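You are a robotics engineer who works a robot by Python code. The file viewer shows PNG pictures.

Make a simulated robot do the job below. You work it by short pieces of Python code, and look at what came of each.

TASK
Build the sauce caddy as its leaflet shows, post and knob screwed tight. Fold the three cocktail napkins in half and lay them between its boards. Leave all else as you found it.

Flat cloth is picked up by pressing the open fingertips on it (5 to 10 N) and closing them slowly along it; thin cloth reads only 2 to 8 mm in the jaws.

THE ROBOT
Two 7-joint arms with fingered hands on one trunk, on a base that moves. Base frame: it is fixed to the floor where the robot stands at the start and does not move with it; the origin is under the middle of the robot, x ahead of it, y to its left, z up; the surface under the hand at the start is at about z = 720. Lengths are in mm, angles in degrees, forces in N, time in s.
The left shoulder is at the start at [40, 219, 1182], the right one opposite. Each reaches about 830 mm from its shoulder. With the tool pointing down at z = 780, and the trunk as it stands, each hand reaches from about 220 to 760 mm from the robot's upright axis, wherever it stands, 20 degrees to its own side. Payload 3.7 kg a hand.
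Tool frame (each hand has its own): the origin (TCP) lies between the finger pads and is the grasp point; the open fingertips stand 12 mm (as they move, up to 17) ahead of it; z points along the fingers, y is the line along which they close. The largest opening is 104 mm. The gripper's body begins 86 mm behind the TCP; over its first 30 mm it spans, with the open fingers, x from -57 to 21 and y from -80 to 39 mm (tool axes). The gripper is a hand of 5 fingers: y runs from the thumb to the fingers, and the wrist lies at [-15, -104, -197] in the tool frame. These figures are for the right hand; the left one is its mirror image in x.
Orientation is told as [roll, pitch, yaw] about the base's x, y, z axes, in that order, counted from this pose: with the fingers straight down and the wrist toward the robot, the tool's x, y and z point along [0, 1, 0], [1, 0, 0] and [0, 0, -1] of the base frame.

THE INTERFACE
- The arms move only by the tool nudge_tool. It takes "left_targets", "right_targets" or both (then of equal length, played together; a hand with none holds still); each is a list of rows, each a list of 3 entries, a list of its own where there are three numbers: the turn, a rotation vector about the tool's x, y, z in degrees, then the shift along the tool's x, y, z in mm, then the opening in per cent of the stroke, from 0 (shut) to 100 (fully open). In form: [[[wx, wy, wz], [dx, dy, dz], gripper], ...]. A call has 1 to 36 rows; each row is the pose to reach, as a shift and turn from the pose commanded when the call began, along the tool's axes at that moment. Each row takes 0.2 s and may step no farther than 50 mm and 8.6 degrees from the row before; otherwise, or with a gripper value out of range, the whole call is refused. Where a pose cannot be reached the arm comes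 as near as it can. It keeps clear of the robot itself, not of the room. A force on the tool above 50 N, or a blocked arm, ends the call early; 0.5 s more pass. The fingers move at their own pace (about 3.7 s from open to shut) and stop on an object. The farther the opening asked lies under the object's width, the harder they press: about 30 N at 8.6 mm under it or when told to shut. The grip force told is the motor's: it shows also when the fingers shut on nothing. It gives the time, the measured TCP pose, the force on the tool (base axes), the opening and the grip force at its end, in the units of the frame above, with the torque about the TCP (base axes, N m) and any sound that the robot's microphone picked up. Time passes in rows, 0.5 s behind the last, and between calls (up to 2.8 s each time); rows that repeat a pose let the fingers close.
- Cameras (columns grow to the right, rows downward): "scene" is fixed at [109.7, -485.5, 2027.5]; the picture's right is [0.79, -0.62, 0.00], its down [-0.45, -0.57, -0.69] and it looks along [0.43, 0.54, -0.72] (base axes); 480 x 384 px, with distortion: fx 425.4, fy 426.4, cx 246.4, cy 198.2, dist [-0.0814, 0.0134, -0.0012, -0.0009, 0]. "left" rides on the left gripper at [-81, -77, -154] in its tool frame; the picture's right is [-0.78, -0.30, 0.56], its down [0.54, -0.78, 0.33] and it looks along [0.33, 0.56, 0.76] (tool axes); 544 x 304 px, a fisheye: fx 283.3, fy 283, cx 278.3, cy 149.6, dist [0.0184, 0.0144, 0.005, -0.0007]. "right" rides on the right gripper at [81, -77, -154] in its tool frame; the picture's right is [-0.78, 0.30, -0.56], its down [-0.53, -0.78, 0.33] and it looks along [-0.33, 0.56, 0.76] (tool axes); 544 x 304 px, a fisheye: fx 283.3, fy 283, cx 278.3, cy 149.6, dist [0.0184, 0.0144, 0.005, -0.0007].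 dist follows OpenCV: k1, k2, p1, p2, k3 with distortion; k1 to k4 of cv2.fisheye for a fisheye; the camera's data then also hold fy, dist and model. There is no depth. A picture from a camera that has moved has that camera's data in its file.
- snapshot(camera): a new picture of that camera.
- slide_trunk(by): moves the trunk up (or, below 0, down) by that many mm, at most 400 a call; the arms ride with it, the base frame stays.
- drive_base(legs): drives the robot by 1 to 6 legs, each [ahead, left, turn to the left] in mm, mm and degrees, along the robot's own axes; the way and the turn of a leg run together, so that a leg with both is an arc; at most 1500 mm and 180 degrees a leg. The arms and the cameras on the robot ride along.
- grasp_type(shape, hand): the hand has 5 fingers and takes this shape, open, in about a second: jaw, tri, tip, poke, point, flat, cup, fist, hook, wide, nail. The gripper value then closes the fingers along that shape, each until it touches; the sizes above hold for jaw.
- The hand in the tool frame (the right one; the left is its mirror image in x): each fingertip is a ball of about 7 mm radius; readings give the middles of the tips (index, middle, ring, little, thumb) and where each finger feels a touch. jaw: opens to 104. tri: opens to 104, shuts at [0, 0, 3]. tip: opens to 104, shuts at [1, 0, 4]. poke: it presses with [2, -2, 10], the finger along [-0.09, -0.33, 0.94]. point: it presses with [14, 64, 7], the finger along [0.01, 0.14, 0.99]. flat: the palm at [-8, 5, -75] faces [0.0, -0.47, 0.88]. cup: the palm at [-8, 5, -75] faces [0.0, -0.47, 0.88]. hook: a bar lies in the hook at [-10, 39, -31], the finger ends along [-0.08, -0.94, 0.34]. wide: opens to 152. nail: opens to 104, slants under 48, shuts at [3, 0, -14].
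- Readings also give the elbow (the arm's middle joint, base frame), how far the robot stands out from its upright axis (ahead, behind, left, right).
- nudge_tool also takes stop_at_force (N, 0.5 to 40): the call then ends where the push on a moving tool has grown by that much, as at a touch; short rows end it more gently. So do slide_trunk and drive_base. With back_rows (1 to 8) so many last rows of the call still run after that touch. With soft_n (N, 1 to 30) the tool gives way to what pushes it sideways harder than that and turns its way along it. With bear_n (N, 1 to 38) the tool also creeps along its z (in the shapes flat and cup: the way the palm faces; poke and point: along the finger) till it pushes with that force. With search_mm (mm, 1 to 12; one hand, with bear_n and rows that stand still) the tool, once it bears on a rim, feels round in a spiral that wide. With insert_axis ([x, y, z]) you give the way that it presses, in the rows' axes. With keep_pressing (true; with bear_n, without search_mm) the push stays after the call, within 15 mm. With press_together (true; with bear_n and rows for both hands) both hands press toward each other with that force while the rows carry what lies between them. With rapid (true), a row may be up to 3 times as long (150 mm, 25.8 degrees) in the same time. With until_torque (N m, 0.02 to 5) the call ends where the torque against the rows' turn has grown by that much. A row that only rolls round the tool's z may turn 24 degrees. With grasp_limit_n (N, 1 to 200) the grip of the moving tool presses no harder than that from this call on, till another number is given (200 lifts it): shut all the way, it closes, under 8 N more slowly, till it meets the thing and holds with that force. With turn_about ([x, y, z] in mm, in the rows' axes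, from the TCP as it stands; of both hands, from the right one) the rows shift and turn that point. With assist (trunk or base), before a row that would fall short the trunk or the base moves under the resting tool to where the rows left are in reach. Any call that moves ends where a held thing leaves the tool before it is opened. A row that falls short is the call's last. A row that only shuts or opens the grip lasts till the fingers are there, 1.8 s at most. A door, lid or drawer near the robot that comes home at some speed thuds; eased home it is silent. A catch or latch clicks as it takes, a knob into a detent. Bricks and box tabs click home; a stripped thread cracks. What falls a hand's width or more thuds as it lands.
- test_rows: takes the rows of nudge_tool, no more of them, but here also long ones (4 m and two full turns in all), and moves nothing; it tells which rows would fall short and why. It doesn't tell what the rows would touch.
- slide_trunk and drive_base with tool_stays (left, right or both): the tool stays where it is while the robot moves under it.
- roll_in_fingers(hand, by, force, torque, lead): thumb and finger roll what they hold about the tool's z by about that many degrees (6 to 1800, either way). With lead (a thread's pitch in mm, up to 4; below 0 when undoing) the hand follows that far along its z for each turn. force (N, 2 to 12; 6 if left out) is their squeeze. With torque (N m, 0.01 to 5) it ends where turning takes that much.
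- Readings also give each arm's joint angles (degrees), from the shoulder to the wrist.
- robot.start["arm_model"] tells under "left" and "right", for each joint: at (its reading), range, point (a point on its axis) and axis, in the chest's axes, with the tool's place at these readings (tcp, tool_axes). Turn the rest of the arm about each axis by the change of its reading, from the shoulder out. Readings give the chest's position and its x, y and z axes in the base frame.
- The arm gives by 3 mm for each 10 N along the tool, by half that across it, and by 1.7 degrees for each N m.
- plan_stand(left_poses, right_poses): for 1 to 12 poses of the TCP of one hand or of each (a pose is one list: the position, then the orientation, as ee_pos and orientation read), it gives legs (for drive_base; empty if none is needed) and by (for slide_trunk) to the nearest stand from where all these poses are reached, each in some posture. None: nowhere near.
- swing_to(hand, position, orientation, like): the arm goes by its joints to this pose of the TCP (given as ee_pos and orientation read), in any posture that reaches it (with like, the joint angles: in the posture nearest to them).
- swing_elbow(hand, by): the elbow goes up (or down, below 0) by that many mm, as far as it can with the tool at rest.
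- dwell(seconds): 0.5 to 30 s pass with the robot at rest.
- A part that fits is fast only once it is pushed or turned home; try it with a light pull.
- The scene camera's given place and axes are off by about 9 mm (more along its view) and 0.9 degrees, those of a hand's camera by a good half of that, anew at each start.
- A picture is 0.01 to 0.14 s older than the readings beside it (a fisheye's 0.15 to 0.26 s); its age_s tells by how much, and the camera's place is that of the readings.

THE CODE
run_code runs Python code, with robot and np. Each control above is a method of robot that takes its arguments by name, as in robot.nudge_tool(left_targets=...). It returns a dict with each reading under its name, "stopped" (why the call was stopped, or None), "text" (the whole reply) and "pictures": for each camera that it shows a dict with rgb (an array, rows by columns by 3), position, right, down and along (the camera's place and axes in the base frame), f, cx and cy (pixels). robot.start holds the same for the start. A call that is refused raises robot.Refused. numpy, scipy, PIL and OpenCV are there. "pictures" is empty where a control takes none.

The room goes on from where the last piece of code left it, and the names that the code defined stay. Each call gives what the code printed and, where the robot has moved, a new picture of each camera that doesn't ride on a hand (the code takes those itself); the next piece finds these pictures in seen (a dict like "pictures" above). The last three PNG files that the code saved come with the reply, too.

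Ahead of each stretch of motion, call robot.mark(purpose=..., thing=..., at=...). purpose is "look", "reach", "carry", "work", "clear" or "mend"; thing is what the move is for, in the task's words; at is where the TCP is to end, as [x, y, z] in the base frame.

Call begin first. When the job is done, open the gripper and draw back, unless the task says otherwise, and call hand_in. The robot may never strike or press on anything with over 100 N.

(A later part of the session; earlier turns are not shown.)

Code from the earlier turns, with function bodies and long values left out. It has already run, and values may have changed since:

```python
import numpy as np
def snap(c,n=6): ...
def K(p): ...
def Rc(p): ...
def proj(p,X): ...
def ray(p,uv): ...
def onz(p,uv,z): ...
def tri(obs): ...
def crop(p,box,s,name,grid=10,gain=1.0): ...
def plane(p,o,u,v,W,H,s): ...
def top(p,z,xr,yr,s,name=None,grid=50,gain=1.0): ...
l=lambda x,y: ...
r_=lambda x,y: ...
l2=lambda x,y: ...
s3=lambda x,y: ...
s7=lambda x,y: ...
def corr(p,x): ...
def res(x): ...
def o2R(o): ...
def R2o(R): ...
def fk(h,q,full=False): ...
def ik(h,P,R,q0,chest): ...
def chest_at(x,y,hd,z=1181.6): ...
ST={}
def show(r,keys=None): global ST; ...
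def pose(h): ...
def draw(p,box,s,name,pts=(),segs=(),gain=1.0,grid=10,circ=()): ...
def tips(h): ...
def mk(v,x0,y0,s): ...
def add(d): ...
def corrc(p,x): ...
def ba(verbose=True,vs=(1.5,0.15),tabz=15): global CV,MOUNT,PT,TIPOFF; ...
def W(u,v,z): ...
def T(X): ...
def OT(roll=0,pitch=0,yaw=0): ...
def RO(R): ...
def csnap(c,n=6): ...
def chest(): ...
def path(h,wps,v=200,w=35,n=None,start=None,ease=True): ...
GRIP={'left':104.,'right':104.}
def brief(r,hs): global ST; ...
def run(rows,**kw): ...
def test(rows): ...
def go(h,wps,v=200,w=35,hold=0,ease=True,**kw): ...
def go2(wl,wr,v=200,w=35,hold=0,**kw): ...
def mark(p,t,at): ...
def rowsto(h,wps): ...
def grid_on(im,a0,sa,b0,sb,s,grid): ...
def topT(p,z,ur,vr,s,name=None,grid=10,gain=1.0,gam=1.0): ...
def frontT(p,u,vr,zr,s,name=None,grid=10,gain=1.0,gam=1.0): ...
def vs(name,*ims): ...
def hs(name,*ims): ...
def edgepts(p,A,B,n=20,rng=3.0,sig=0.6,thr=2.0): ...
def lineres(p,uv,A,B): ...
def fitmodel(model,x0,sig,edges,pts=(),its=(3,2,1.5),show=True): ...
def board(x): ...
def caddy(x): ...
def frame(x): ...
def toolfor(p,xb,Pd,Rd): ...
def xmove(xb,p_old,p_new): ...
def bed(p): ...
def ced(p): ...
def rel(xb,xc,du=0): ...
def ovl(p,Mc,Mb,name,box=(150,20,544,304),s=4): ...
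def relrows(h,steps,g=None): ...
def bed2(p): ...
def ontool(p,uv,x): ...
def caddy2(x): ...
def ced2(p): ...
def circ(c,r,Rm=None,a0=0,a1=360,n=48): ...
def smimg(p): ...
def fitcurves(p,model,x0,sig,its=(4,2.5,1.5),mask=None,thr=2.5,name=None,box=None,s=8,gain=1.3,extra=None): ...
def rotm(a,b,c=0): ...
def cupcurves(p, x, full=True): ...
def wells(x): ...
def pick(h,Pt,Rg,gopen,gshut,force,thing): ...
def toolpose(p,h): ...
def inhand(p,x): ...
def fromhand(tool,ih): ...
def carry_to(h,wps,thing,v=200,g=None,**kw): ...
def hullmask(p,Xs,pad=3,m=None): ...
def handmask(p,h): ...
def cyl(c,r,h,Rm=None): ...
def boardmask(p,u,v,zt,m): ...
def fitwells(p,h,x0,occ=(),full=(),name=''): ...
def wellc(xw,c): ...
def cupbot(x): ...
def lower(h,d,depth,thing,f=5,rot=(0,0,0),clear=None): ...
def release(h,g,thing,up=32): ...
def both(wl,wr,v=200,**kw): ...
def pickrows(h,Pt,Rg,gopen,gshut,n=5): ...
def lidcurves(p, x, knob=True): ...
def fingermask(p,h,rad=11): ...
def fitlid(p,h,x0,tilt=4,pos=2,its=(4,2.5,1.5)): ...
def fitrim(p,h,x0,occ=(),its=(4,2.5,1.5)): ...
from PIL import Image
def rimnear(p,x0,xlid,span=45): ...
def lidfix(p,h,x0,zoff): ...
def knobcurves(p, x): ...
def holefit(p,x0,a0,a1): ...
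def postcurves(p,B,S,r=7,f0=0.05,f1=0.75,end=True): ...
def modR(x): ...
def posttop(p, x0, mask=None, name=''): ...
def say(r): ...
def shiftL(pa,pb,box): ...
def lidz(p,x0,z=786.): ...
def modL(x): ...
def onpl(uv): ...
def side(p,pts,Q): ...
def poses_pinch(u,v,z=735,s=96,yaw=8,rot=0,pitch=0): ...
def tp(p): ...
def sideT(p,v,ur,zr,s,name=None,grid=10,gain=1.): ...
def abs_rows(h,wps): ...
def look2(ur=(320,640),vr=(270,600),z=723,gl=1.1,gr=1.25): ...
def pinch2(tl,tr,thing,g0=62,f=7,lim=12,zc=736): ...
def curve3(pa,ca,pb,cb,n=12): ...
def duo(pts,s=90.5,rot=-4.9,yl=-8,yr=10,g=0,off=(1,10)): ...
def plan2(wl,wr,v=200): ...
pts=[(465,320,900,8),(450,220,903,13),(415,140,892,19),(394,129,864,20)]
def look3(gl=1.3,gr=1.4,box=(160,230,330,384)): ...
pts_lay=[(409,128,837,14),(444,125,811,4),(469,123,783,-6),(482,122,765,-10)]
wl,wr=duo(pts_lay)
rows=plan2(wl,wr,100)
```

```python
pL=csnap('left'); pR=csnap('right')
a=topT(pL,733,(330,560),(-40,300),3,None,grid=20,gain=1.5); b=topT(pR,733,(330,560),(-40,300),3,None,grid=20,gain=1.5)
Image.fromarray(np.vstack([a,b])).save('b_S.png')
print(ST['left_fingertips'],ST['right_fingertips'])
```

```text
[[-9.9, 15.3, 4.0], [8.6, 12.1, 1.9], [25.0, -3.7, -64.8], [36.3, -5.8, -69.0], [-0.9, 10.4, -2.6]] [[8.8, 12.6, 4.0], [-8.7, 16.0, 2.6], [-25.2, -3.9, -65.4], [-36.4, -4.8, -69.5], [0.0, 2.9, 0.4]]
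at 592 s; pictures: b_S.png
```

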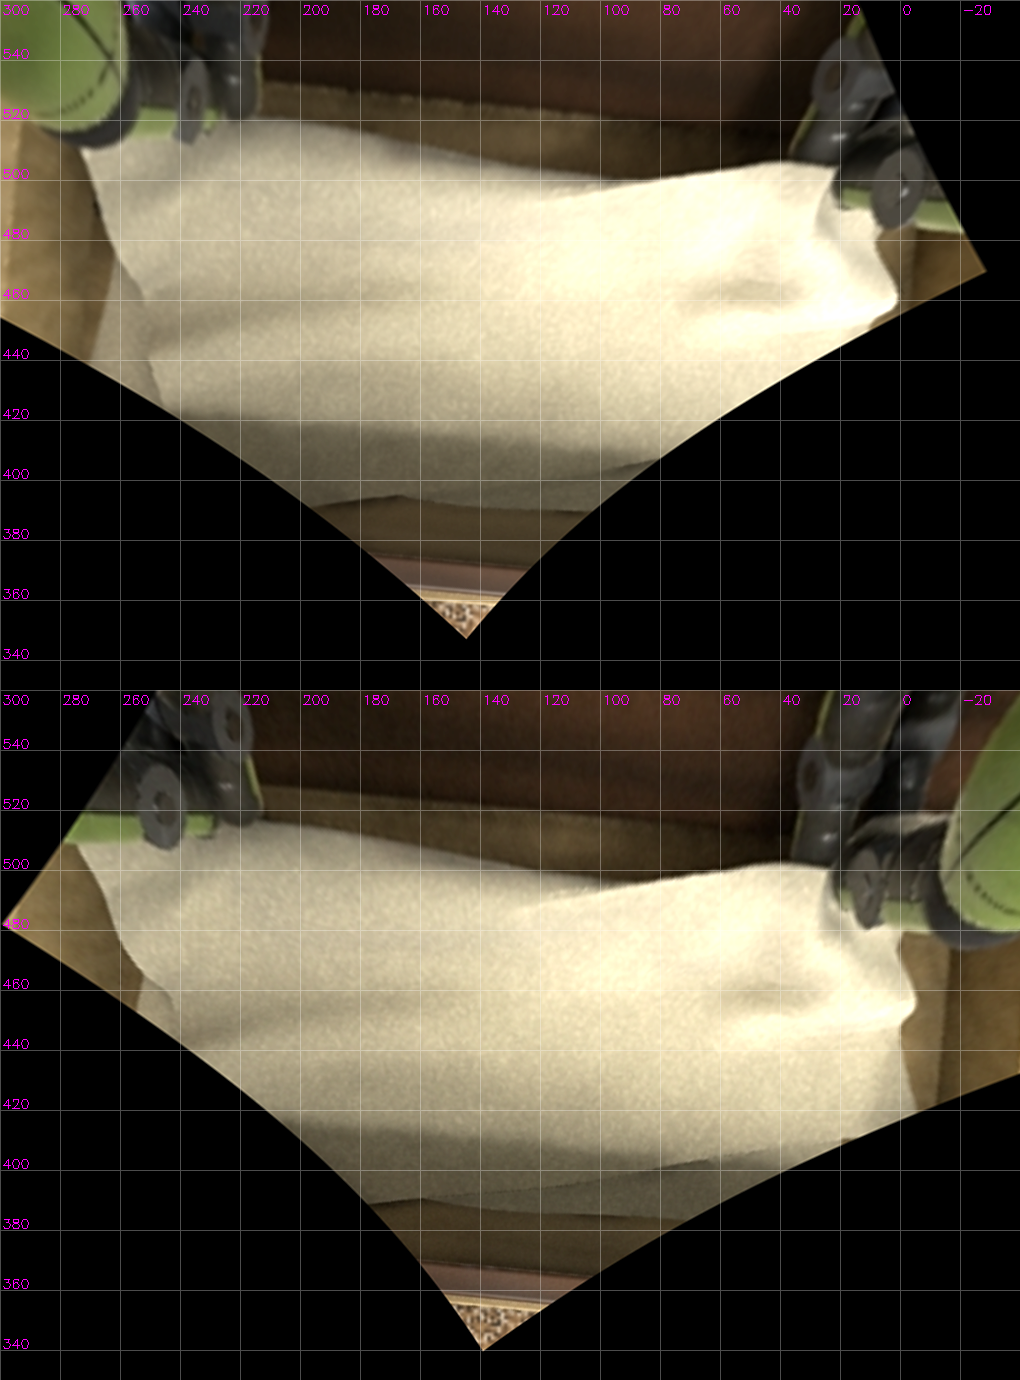

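```python
pts=[(482,122,765,-10,24)]
mark('clear','cream napkin',W(480,32,850))
rows={h:[[[0,0,0],[0,0,0],22/104*100]] for h in ('left','right')}
wl,wr=duo([(486,122,774,-10,24),(492,122,790,-9,26),(492,125,820,-6,32),(480,135,855,0,40)])
r2=plan2(wl,wr,110)
rows={h:rows[h]+r2[h] for h in rows}
test(rows)
r=run(rows)
r=robot.dwell(seconds=0.5)
pL,pR,pS=look3()
a=topT(pL,735,(330,560),(-40,300),3,None,grid=20,gain=1.3); b=topT(pR,735,(330,560),(-40,300),3,None,grid=20,gain=1.3)
Image.fromarray(np.vstack([a,b])).save('b_S.png')
```

```text
test: every row is in reach
left fingertips at the last pose, as now bent (base frame): [[524.0, 163.0, 852.0], [528.0, 181.0, 853.0], [517.0, 202.0, 920.0], [520.0, 214.0, 925.0], [522.0, 173.0, 857.0]]
right fingertips at the last pose, as now bent (base frame): [[486.0, -1.0, 851.0], [489.0, -19.0, 852.0], [469.0, -34.0, 920.0], [467.0, -46.0, 925.0], [477.0, -10.0, 855.0]]
>> left joints allow a turn about the tool's z of: [70.0, -40.0]
>> right joints allow a turn about the tool's z of: [70.0, -260.0]
left t 595.9 uvz [489.09 235.37 855.5 ] rpy [ -0.2   0.3 -12.8] F [ 0.11 -0.09  0.3 ] Tq [0.0, 0.03, 0.02] w 39.0 gf 0.0 q [55.7, 29.3, -93.3, 121.7, 17.5, -83.4, 83.1]
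right t 595.9 uvz [471.55  45.   855.1 ] rpy [0.  0.  5.2] F [ 0.16 -0.49  0.3 ] Tq [0.07, 0.05, 0.04] w 39.4 gf 0.1 q [23.6, 52.0, -60.6, 133.6, 11.1, -78.3, 66.4]
at 596 s; pictures: scene, b_L.png, b_R.png, b_S.png
```

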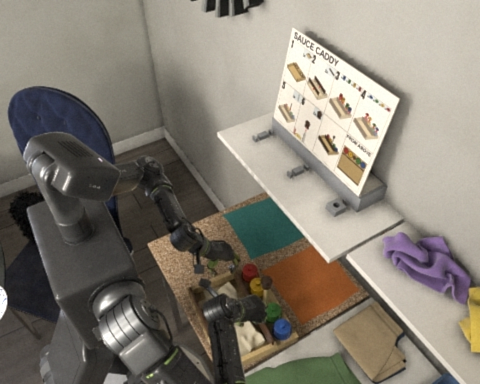

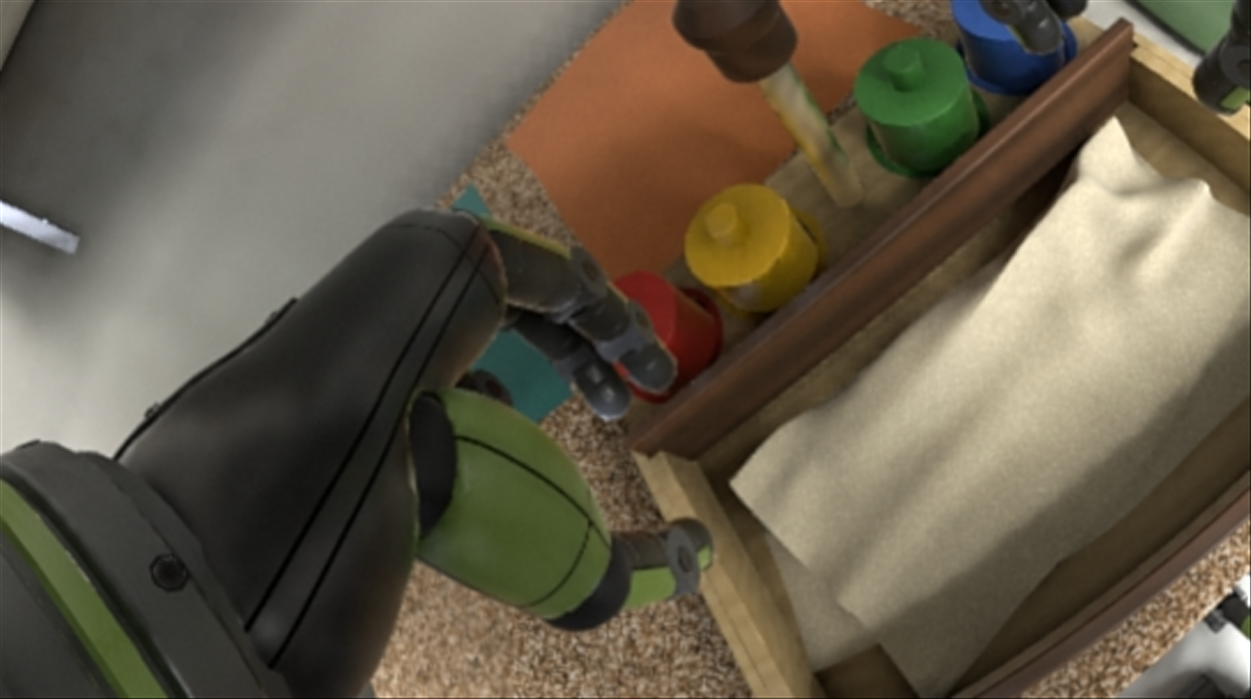

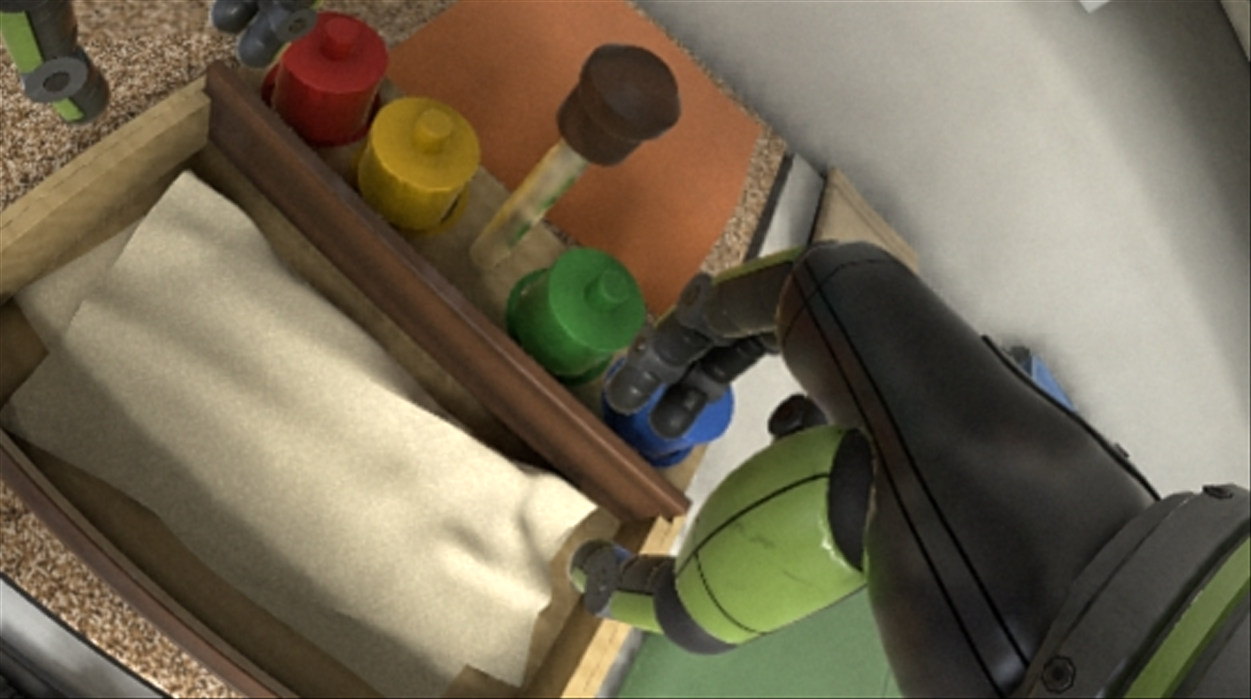

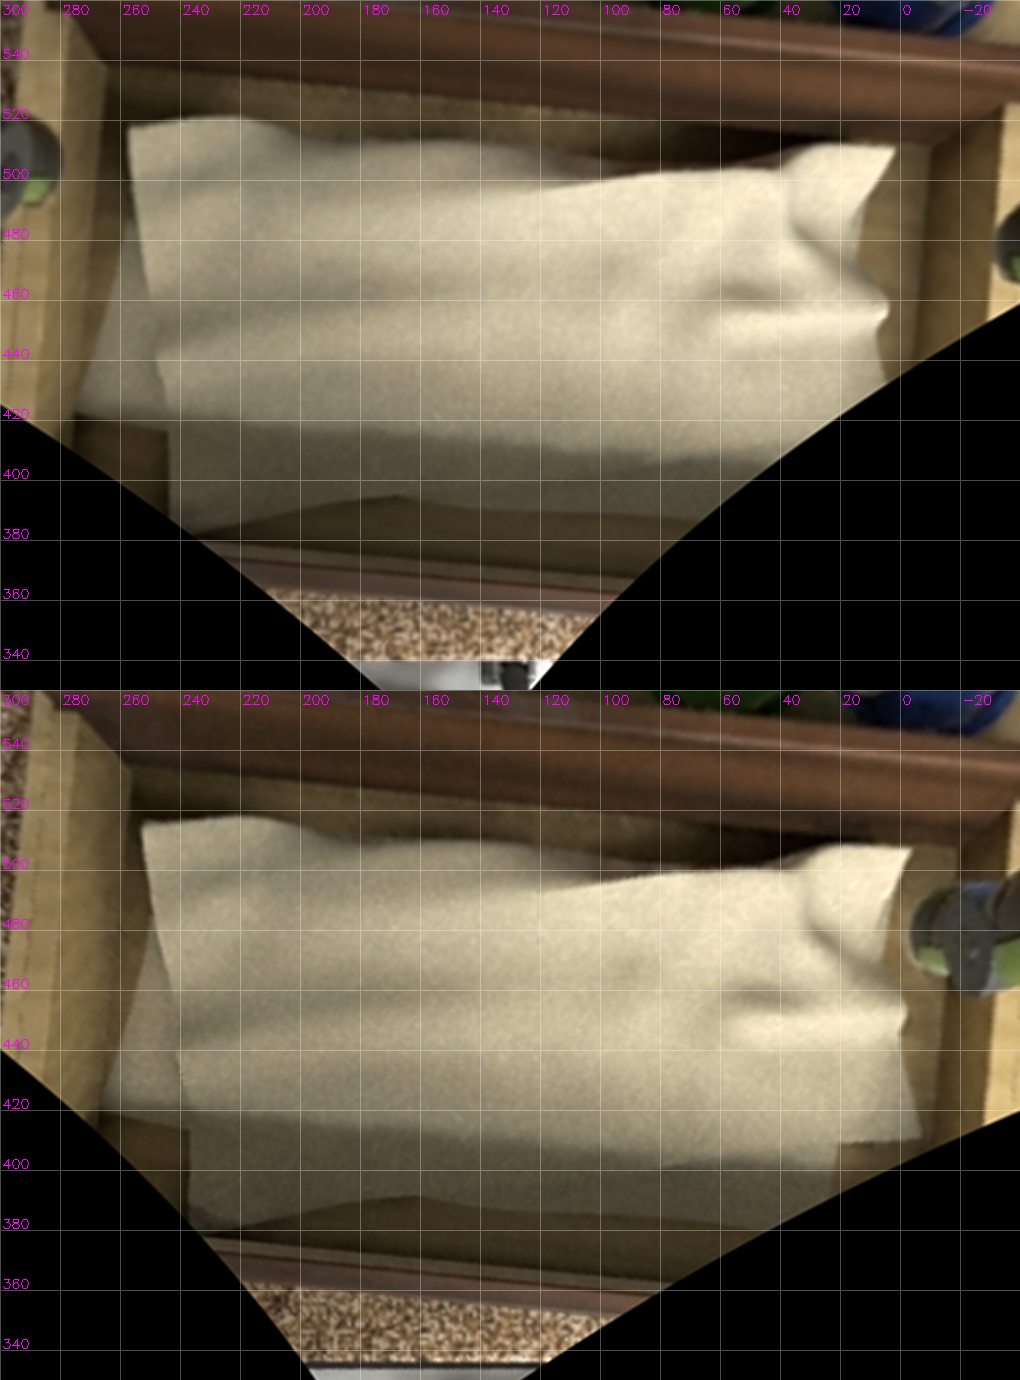

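```python
p0L,p0R=pL,pR
mark('mend','cream napkin',pose('right')[0])
for h in ('left','right'):
    r=robot.grasp_type(shape='tip',hand=h); GRIP[h]=104; brief(r,[h]); print(ST[h+'_fingertips'])
```

```text
left t 597.3 uvz [489.13 234.98 855.2 ] rpy [ -0.2   0.3 -12.8] F [ 0.12 -0.19  0.3 ] Tq [0.01, 0.03, 0.01] w 100.2 gf 0.1 q [55.6, 29.2, -93.4, 121.6, 17.4, -83.4, 83.1]
[[0.4, 55.5, 3.0], [9.9, -2.4, -43.0], [25.4, -7.1, -55.2], [36.4, -9.3, -61.9], [0.5, -59.0, 1.7]]
right t 598.2 uvz [471.53  45.2  854.9 ] rpy [0.1 0.  5.2] F [ 0.16 -0.49  0.2 ] Tq [0.08, 0.05, 0.04] w 90.9 gf 0.0 q [23.5, 52.0, -60.7, 133.6, 11.1, -78.3, 66.5]
[[0.4, 58.1, 1.4], [-9.8, -2.8, -42.5], [-25.4, -6.7, -55.8], [-36.3, -8.2, -61.8], [0.0, -59.0, 2.3]]
at 598 s; pictures: scene
```

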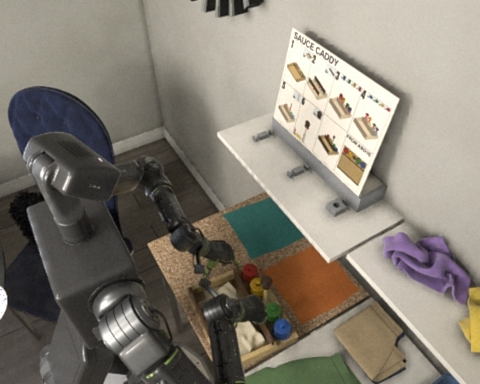

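```python
TIPL=np.array([0.4,52.5,3.0]); 
def tcp_for(F,R,loc): return W(*F)-R@np.array(loc)
RL=OT(0,15,-8); RR=OT(0,15,-2)
g=96
locL=[0.4,53.5,3.0]; locR=[0.4,53.5,3.0]
FL=(430,258,762); FR=(419,3,762)
wl=[(tcp_for((465,245,820),OT(0,10,-10),locL),OT(0,10,-10),g),(tcp_for((432,257,785),RL,locL),RL,g),(tcp_for(FL,RL,locL),RL,g)]
wr=[(tcp_for((455,18,820),OT(0,10,0),locR),OT(0,10,0),g),(tcp_for((421,4,785),RR,locR),RR,g),(tcp_for(FR,RR,locR),RR,g)]
rows=plan2(wl,wr,130); t=test(rows)
```

```text
test: every row is in reach
left fingertips at the last pose, as now bent (base frame): [[458.0, 206.0, 761.0], [418.0, 226.0, 825.0], [421.0, 241.0, 833.0], [424.0, 252.0, 841.0], [352.0, 234.0, 791.0]]
right fingertips at the last pose, as now bent (base frame): [[421.0, -46.0, 762.0], [374.0, -48.0, 825.0], [370.0, -64.0, 835.0], [369.0, -75.0, 841.0], [309.0, -29.0, 793.0]]
at 600 s; pictures: scene
```

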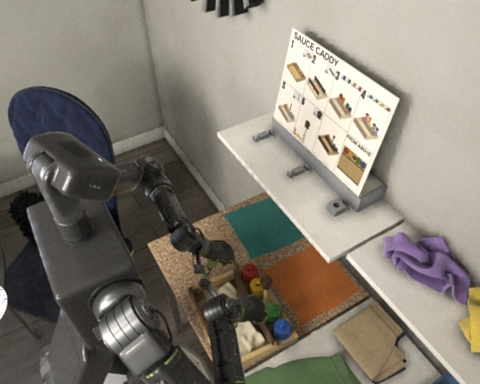

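```python
mark('mend','cream napkin',wr[-1][0])
r=run(rows)
def tipw(h,i=0):
    P,R=pose(h); return P+R@np.array(ST[h+'_fingertips'][i])
pL=csnap('left'); pR=csnap('right')
print(T(tipw('left')),T(tipw('right')),ST['left_fingertips'],ST['right_fingertips'])
def down(h,z=733):
    t=T(tipw(h)); return W(t[0],t[1],z)
draw(pL,(0,0,544,304),2.3,'b_L.png',pts=[down('left')],grid=0,gain=1.5); draw(pR,(0,0,544,304),2.3,'b_R.png',pts=[down('right')],grid=0,gain=1.5)
a=topT(pL,733,(340,540),(-40,300),3,None,grid=20,gain=1.5); b=topT(pR,733,(340,540),(-40,300),3,None,grid=20,gain=1.5)
Image.fromarray(np.vstack([a,b])).save('b_S.png')
```

```text
>> left joints allow a turn about the tool's z of: [70.0, -80.0]
>> right joints allow a turn about the tool's z of: [50.0, -260.0]
left t 602.8 uvz [379.82 264.51 778.7 ] rpy [ 0.2 14.9 -8. ] F [-0.01  0.1   0.4 ] Tq [-0.02, 0.02, 0.01] w 90.9 gf 0.1 q [45.1, 31.2, -99.2, 123.0, 17.7, -86.0, 90.2]
right t 602.8 uvz [368.43   4.48 778.5 ] rpy [ 0.2 14.8 -2.1] F [-0.15 -0.42  0.  ] Tq [0.07, -0.03, 0.02] w 94.4 gf 0.1 q [11.3, 58.9, -64.1, 132.1, 11.6, -74.3, 75.6]
[432.22 257.56 761.53] [415.65   3.46 760.75] [[0.4, 55.5, 3.0], [9.4, -3.5, -46.9], [25.4, -7.1, -55.2], [36.4, -9.3, -61.9], [0.3, -55.7, 3.3]] [[0.7, 50.2, 5.1], [-8.7, -3.3, -46.8], [-25.4, -6.7, -55.8], [-36.3, -8.2, -61.8], [-0.1, -55.7, 3.3]]
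at 603 s; pictures: scene, b_L.png, b_R.png, b_S.png
```

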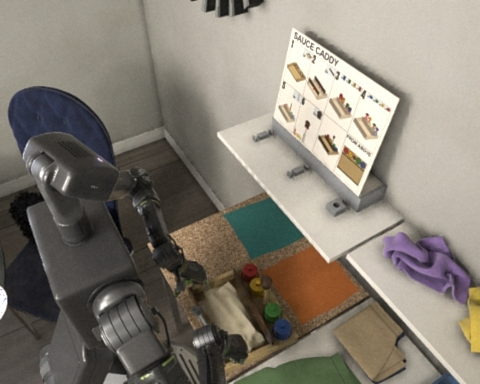

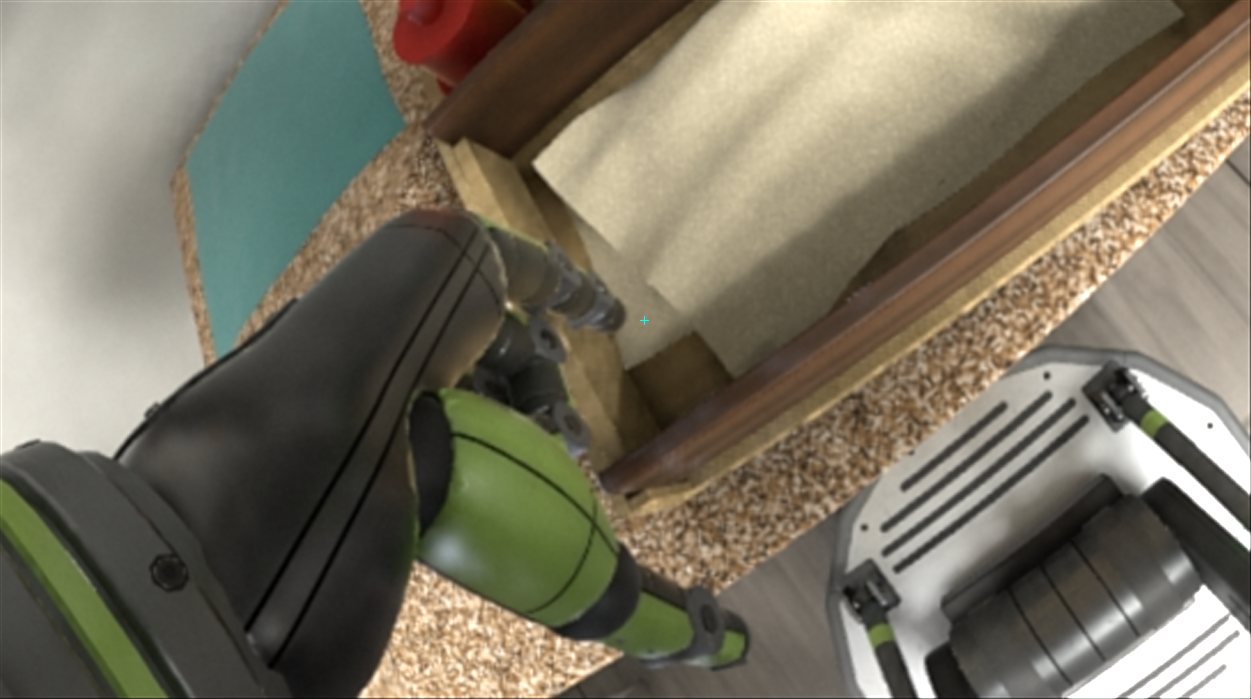

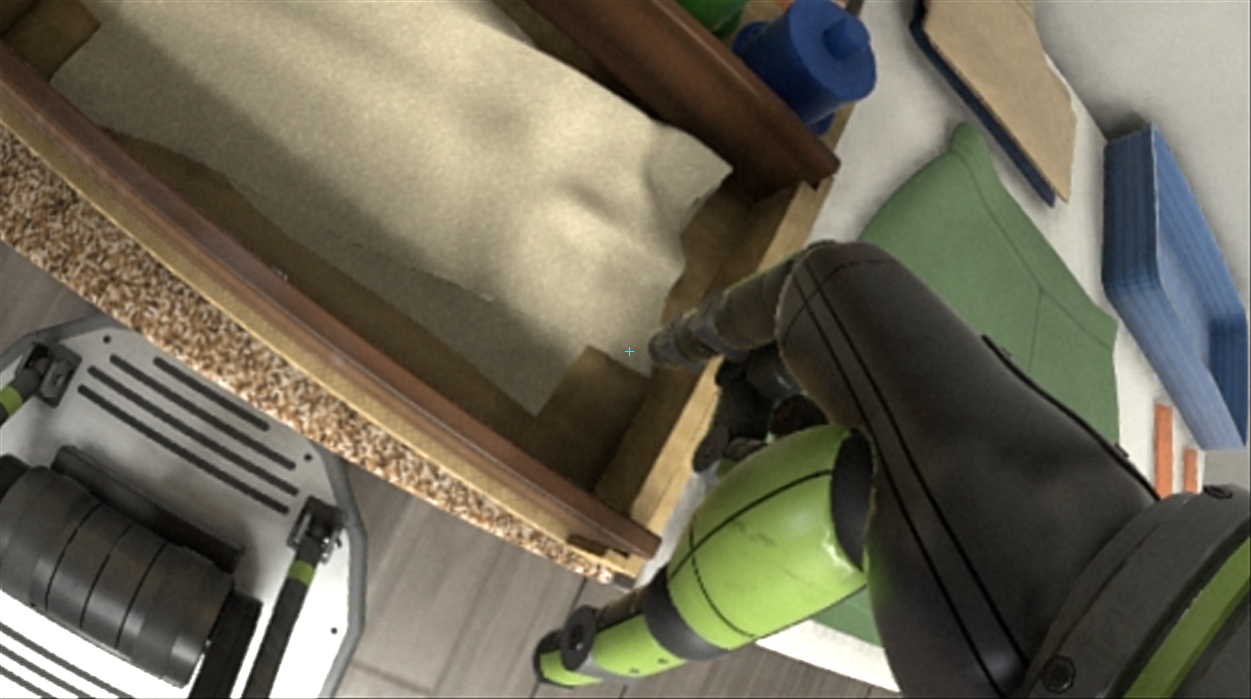

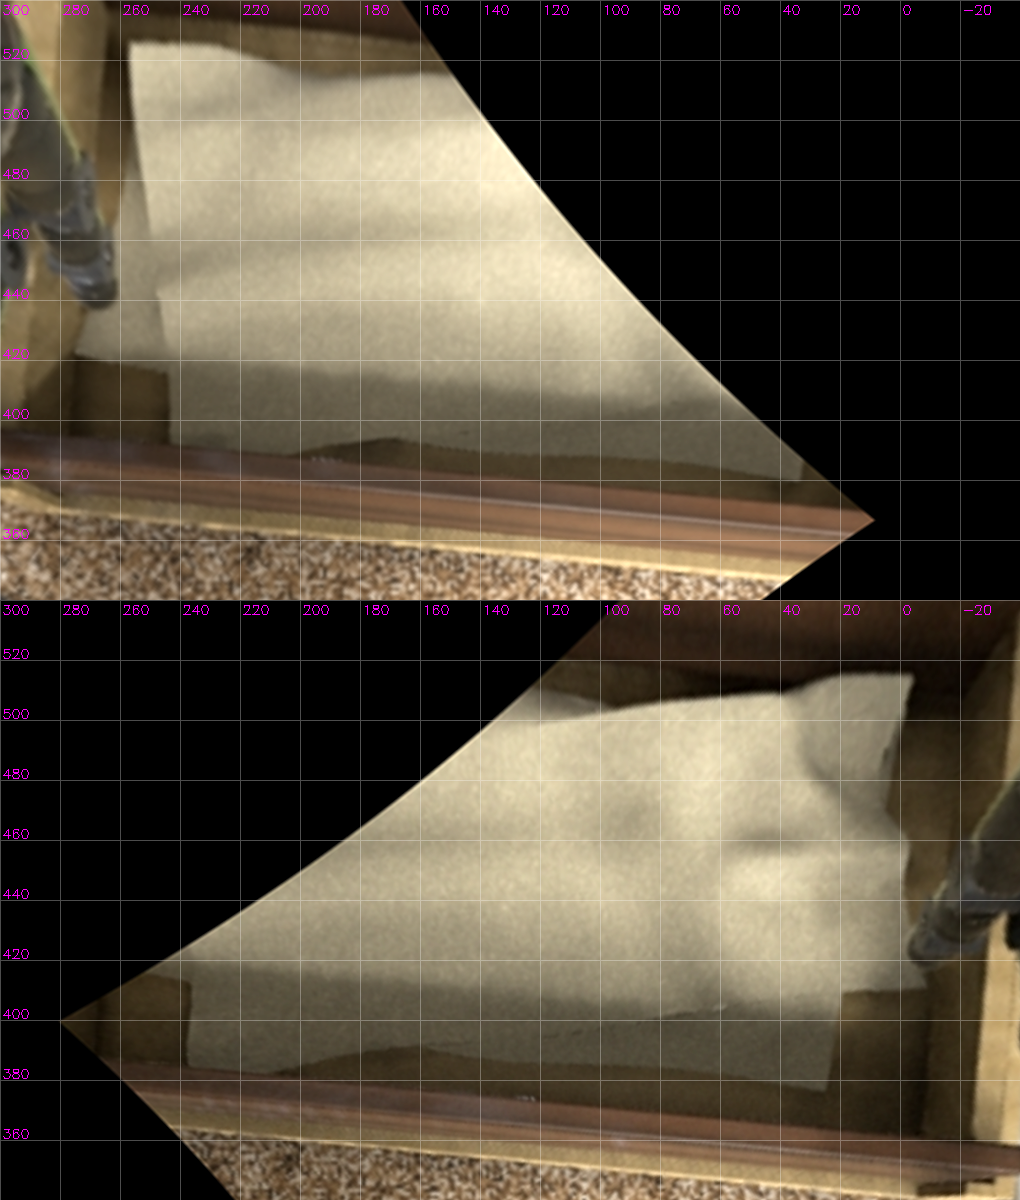

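```python
mark('mend','cream napkin',pose('right')[0]+W(-28,10,-20))
run({'left':relrows('left',[([0,0,-8],[0,0,0]),([0,0,-15],[0,0,0]),([0,0,-18],[0,0,0])]),'right':relrows('right',[([3,0,-8],[0,0,0]),([5,0,-14],[0,0,0]),([5,0,-17],[0,0,0])])})
def dragrows(h,d,n=7,still=5):
    k=(1-np.cos(np.linspace(0,np.pi,n+1)[1:]))/2
    return relrows(h,[([0,0,0],[0,0,0])]*still+[(np.array(d)*x,[0,0,0]) for x in k])
r=run({'left':dragrows('left',(-20,-2,0)),'right':dragrows('right',(-32,9,0))},bear_n=4)
print(T(tipw('left')),T(tipw('right')))
def look_c(z=733,gain=1.5,ur=(340,540)):
    pL=csnap('left'); pR=csnap('right')
    draw(pL,(0,0,544,304),2.3,'b_L.png',grid=0,gain=gain); draw(pR,(0,0,544,304),2.3,'b_R.png',grid=0,gain=gain)
    a=topT(pL,z,ur,(-40,300),3,None,grid=20,gain=gain); b=topT(pR,z,ur,(-40,300),3,None,grid=20,gain=gain)
    Image.fromarray(np.vstack([a,b])).save('b_S.png'); return pL,pR
pL,pR=look_c()
```

```text
>> left joints allow a turn about the tool's z of: [70.0, -90.0]
>> right joints allow a turn about the tool's z of: [50.0, -250.0]
left t 603.6 uvz [379.47 264.87 760.7 ] rpy [ 0.2 14.9 -8.1] F [0.  0.  0.2] Tq [-0.01, 0.01, 0.0] w 90.9 gf 0.1 q [43.5, 31.0, -99.9, 120.1, 15.8, -83.4, 90.0]
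right t 603.6 uvz [373.01   4.   761.7 ] rpy [ 0.2 14.8 -2.1] F [-0.24 -0.53  0.  ] Tq [0.07, -0.03, 0.03] w 94.4 gf 0.1 q [10.8, 57.5, -64.4, 128.6, 10.6, -72.0, 75.1]
>> left_touch: [-, [10.4, 10.9, -22.7], -, -, -]
>> right_touch: [-, [-9.9, 4.4, -24.8], -, -, -]
>> left joints allow a turn about the tool's z of: [70.0, -40.0]
>> right joints allow a turn about the tool's z of: [50.0, -280.0]
left t 606.5 uvz [361.44 262.38 759.3 ] rpy [ 0.2 14.5 -8.1] F [ 4.67 -0.37  6.5 ] Tq [0.05, 0.0, -0.04] w 89.9 gf 0.1 q [41.2, 30.5, -100.8, 121.8, 12.5, -85.7, 91.4]
right t 606.5 uvz [342.42  13.45 756.8 ] rpy [ 0.2 14.6 -2. ] F [ 4.95 -1.04  6.2 ] Tq [0.02, 0.03, 0.07] w 94.4 gf 0.0 q [6.2, 56.9, -66.1, 131.0, 3.9, -73.5, 78.1]
[413.95 255.32 742.5 ] [394.64  11.84 738.75]
at 610 s; pictures: scene, b_L.png, b_R.png, b_S.png
```

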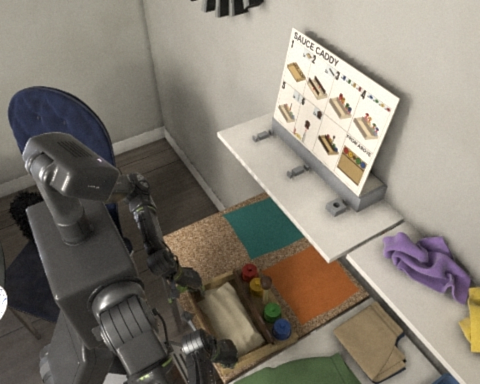

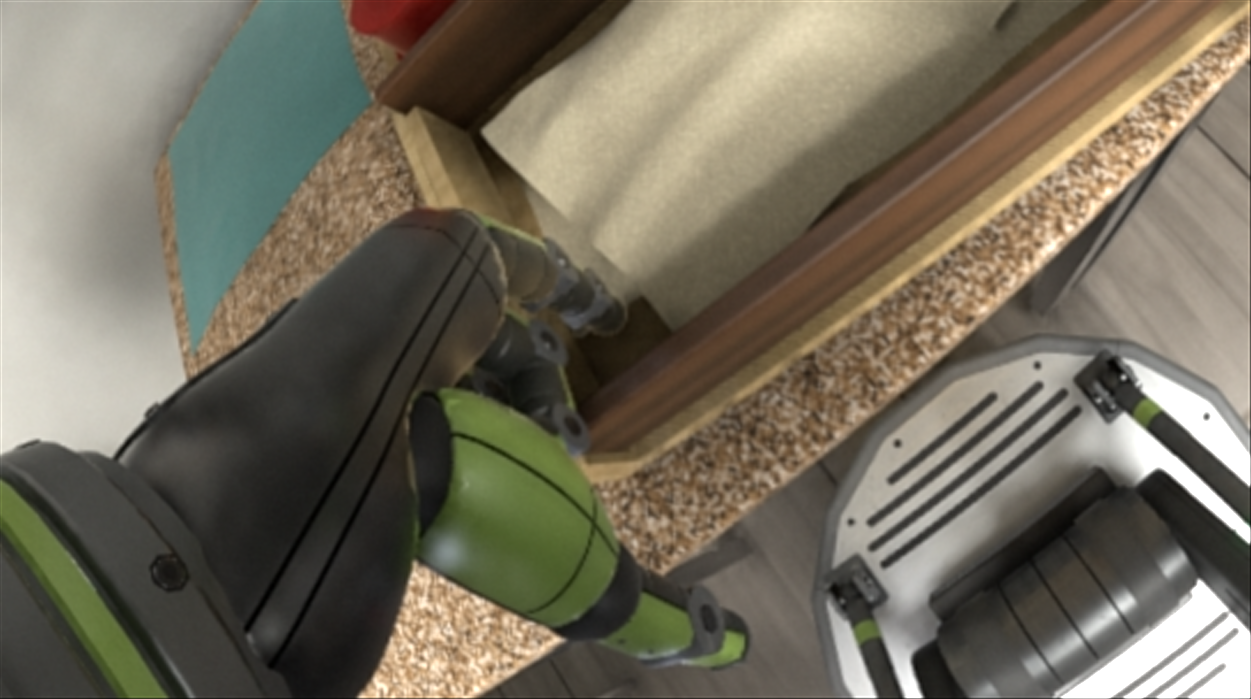

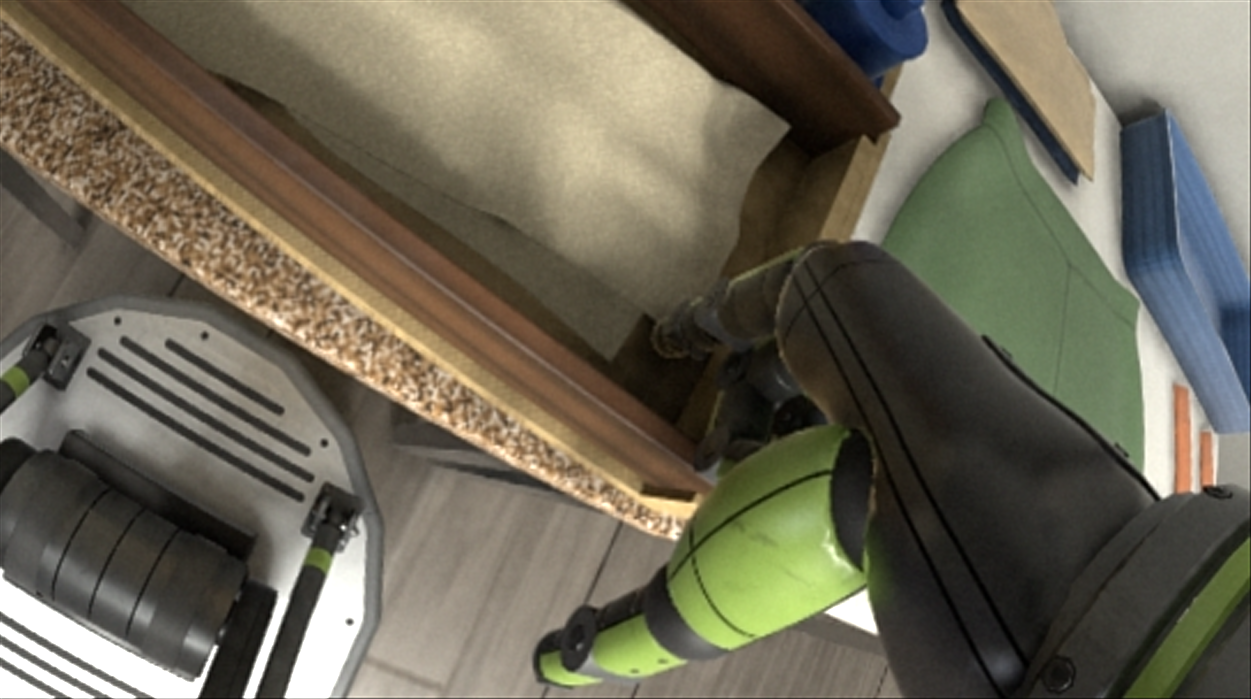

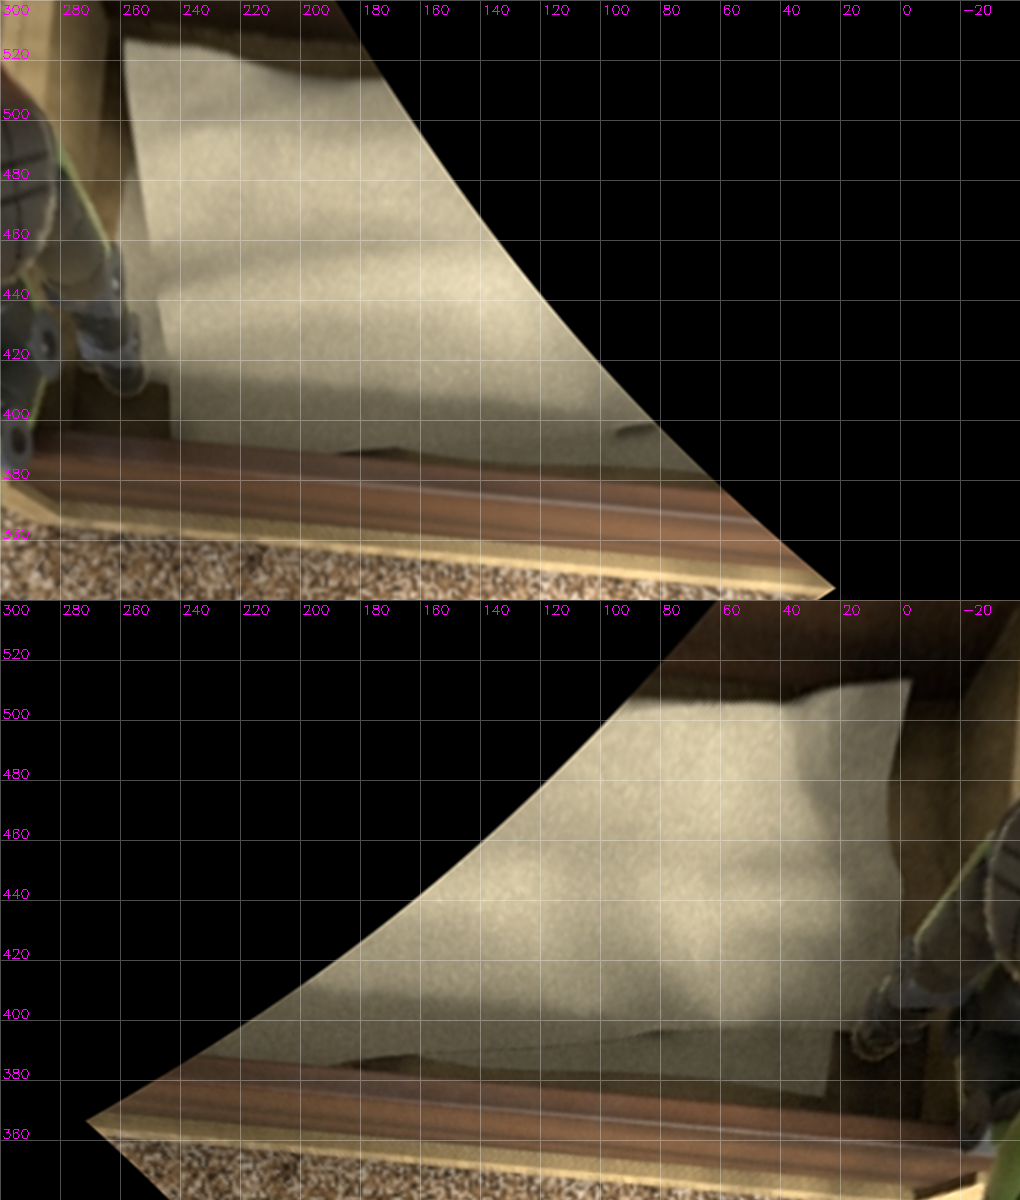

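```python
PL,RL0=pose('left'); PR,RR0=pose('right')
R1=OT(0,2,-10)
wl=[(PL+W(4,-1,16),RL0,None),(PL+W(25,-15,45),OT(0,11,-9),70),(W(440,220,790),OT(0,4,-10),25),(W(453,215,765),R1,8),(W(454,215,748),R1,8)]
wr=[(PR+W(4,0,16),RR0,None),(PR+W(25,5,50),OT(0,13,-1),96),(W(420,30,835),OT(0,10,3),96)]
rows=plan2(wl,wr,120); test(rows)
mark('mend','cream napkin',wl[-1][0])
r=run(rows)
pL,pR=look_c()
print(ST['left_fingertips'])
```

```text
test: every row is in reach
left fingertips at the last pose, as now bent (base frame): [[525.0, 147.0, 739.0], [473.0, 173.0, 791.0], [475.0, 188.0, 800.0], [477.0, 199.0, 807.0], [419.0, 178.0, 744.0]]
right fingertips at the last pose, as now bent (base frame): [[471.0, -22.0, 818.0], [422.0, -27.0, 879.0], [419.0, -43.0, 888.0], [419.0, -54.0, 894.0], [362.0, -14.0, 838.0]]
>> left joints allow a turn about the tool's z of: [80.0, -100.0]
>> right joints allow a turn about the tool's z of: [40.0, -250.0]
left t 616.2 uvz [450.97 215.06 744.7 ] rpy [  0.    2.6 -10.1] F [ 0.32 -0.16  0.6 ] Tq [0.02, 0.08, 0.01] w 6.7 gf 0.2 q [43.9, 22.6, -99.9, 107.2, 5.1, -77.5, 90.1]
right t 616.2 uvz [417.38  29.47 831.1 ] rpy [-0.4 10.2  2.6] F [ 0.05 -0.4   0.  ] Tq [0.06, -0.01, 0.02] w 94.4 gf 0.1 q [18.7, 53.9, -59.7, 135.4, 16.7, -82.4, 67.5]
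[[-0.4, 10.1, 4.0], [9.1, -4.0, -47.6], [25.4, -7.1, -55.2], [36.4, -7.7, -61.6], [0.0, -12.2, 2.9]]
at 616 s; pictures: scene, b_L.png, b_R.png, b_S.png
```

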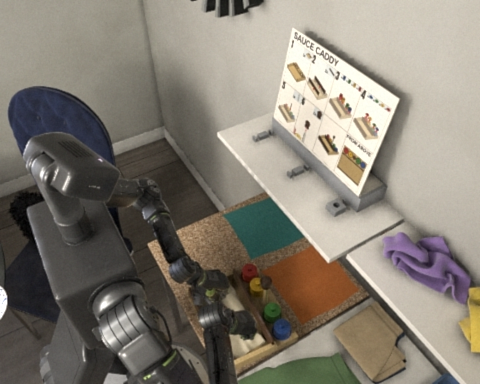

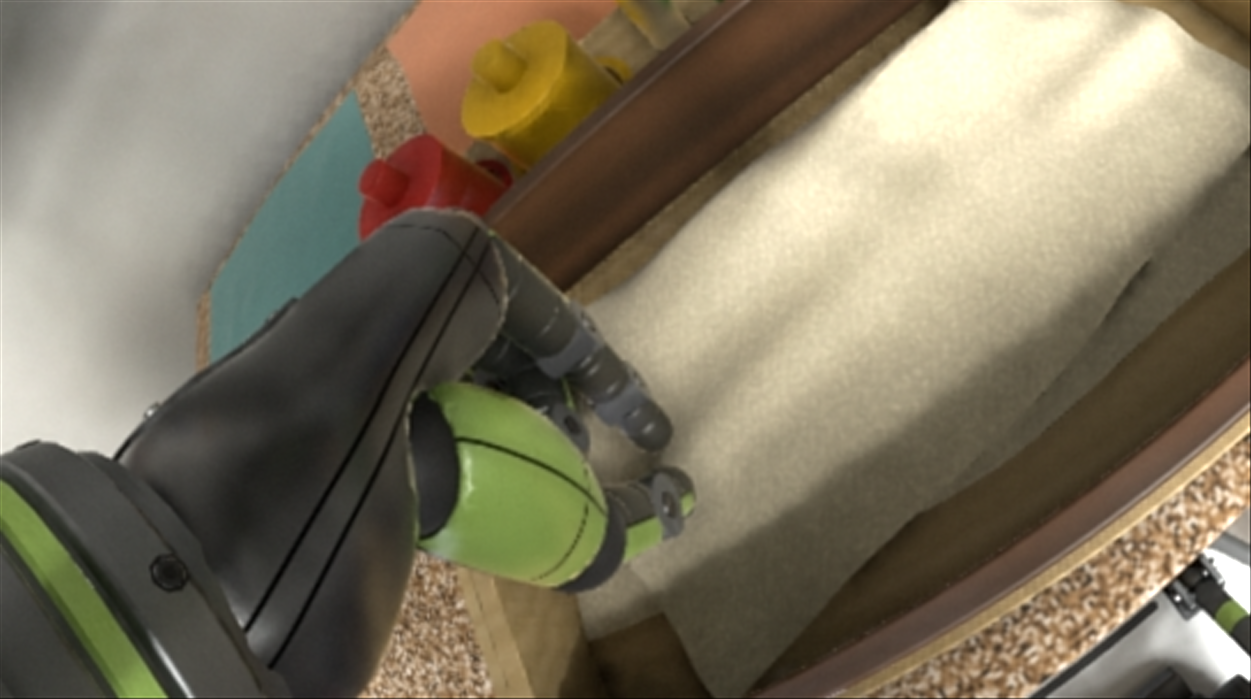

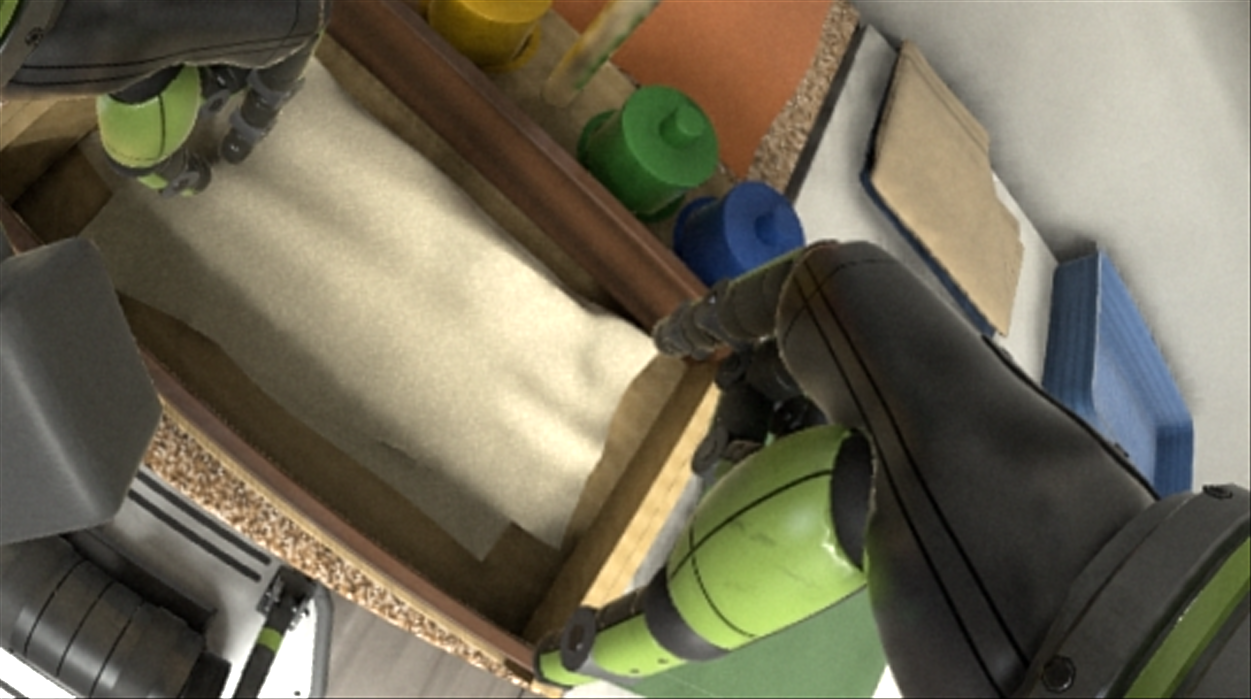

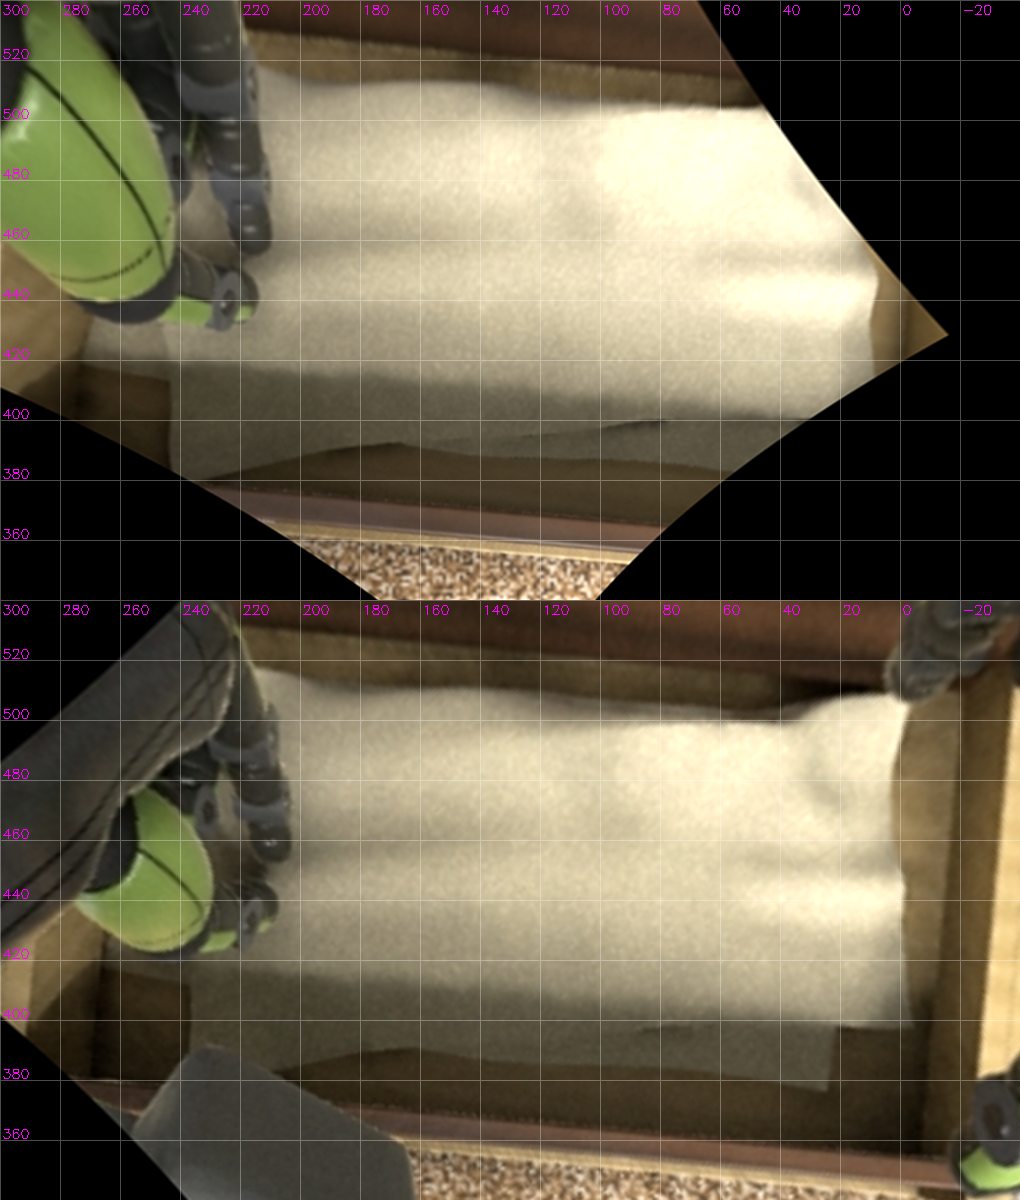

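```python
mark('mend','cream napkin',pose('left')[0]+W(12,10,-2))
r=run({'left':dragrows('left',(12,10,0),n=4,still=4)},bear_n=2)
pL,pR=look_c()
```

```text
>> left joints allow a turn about the tool's z of: [80.0, -100.0]
left t 618.3 uvz [462.85 225.49 742.5 ] rpy [ -0.1   2.5 -10.2] F [-0.56 -0.37  3.  ] Tq [-0.01, 0.03, -0.01] w 6.1 gf 0.1 q [44.4, 24.3, -99.2, 106.4, 5.7, -75.0, 89.1]
at 618 s; pictures: scene, b_L.png, b_R.png, b_S.png
```

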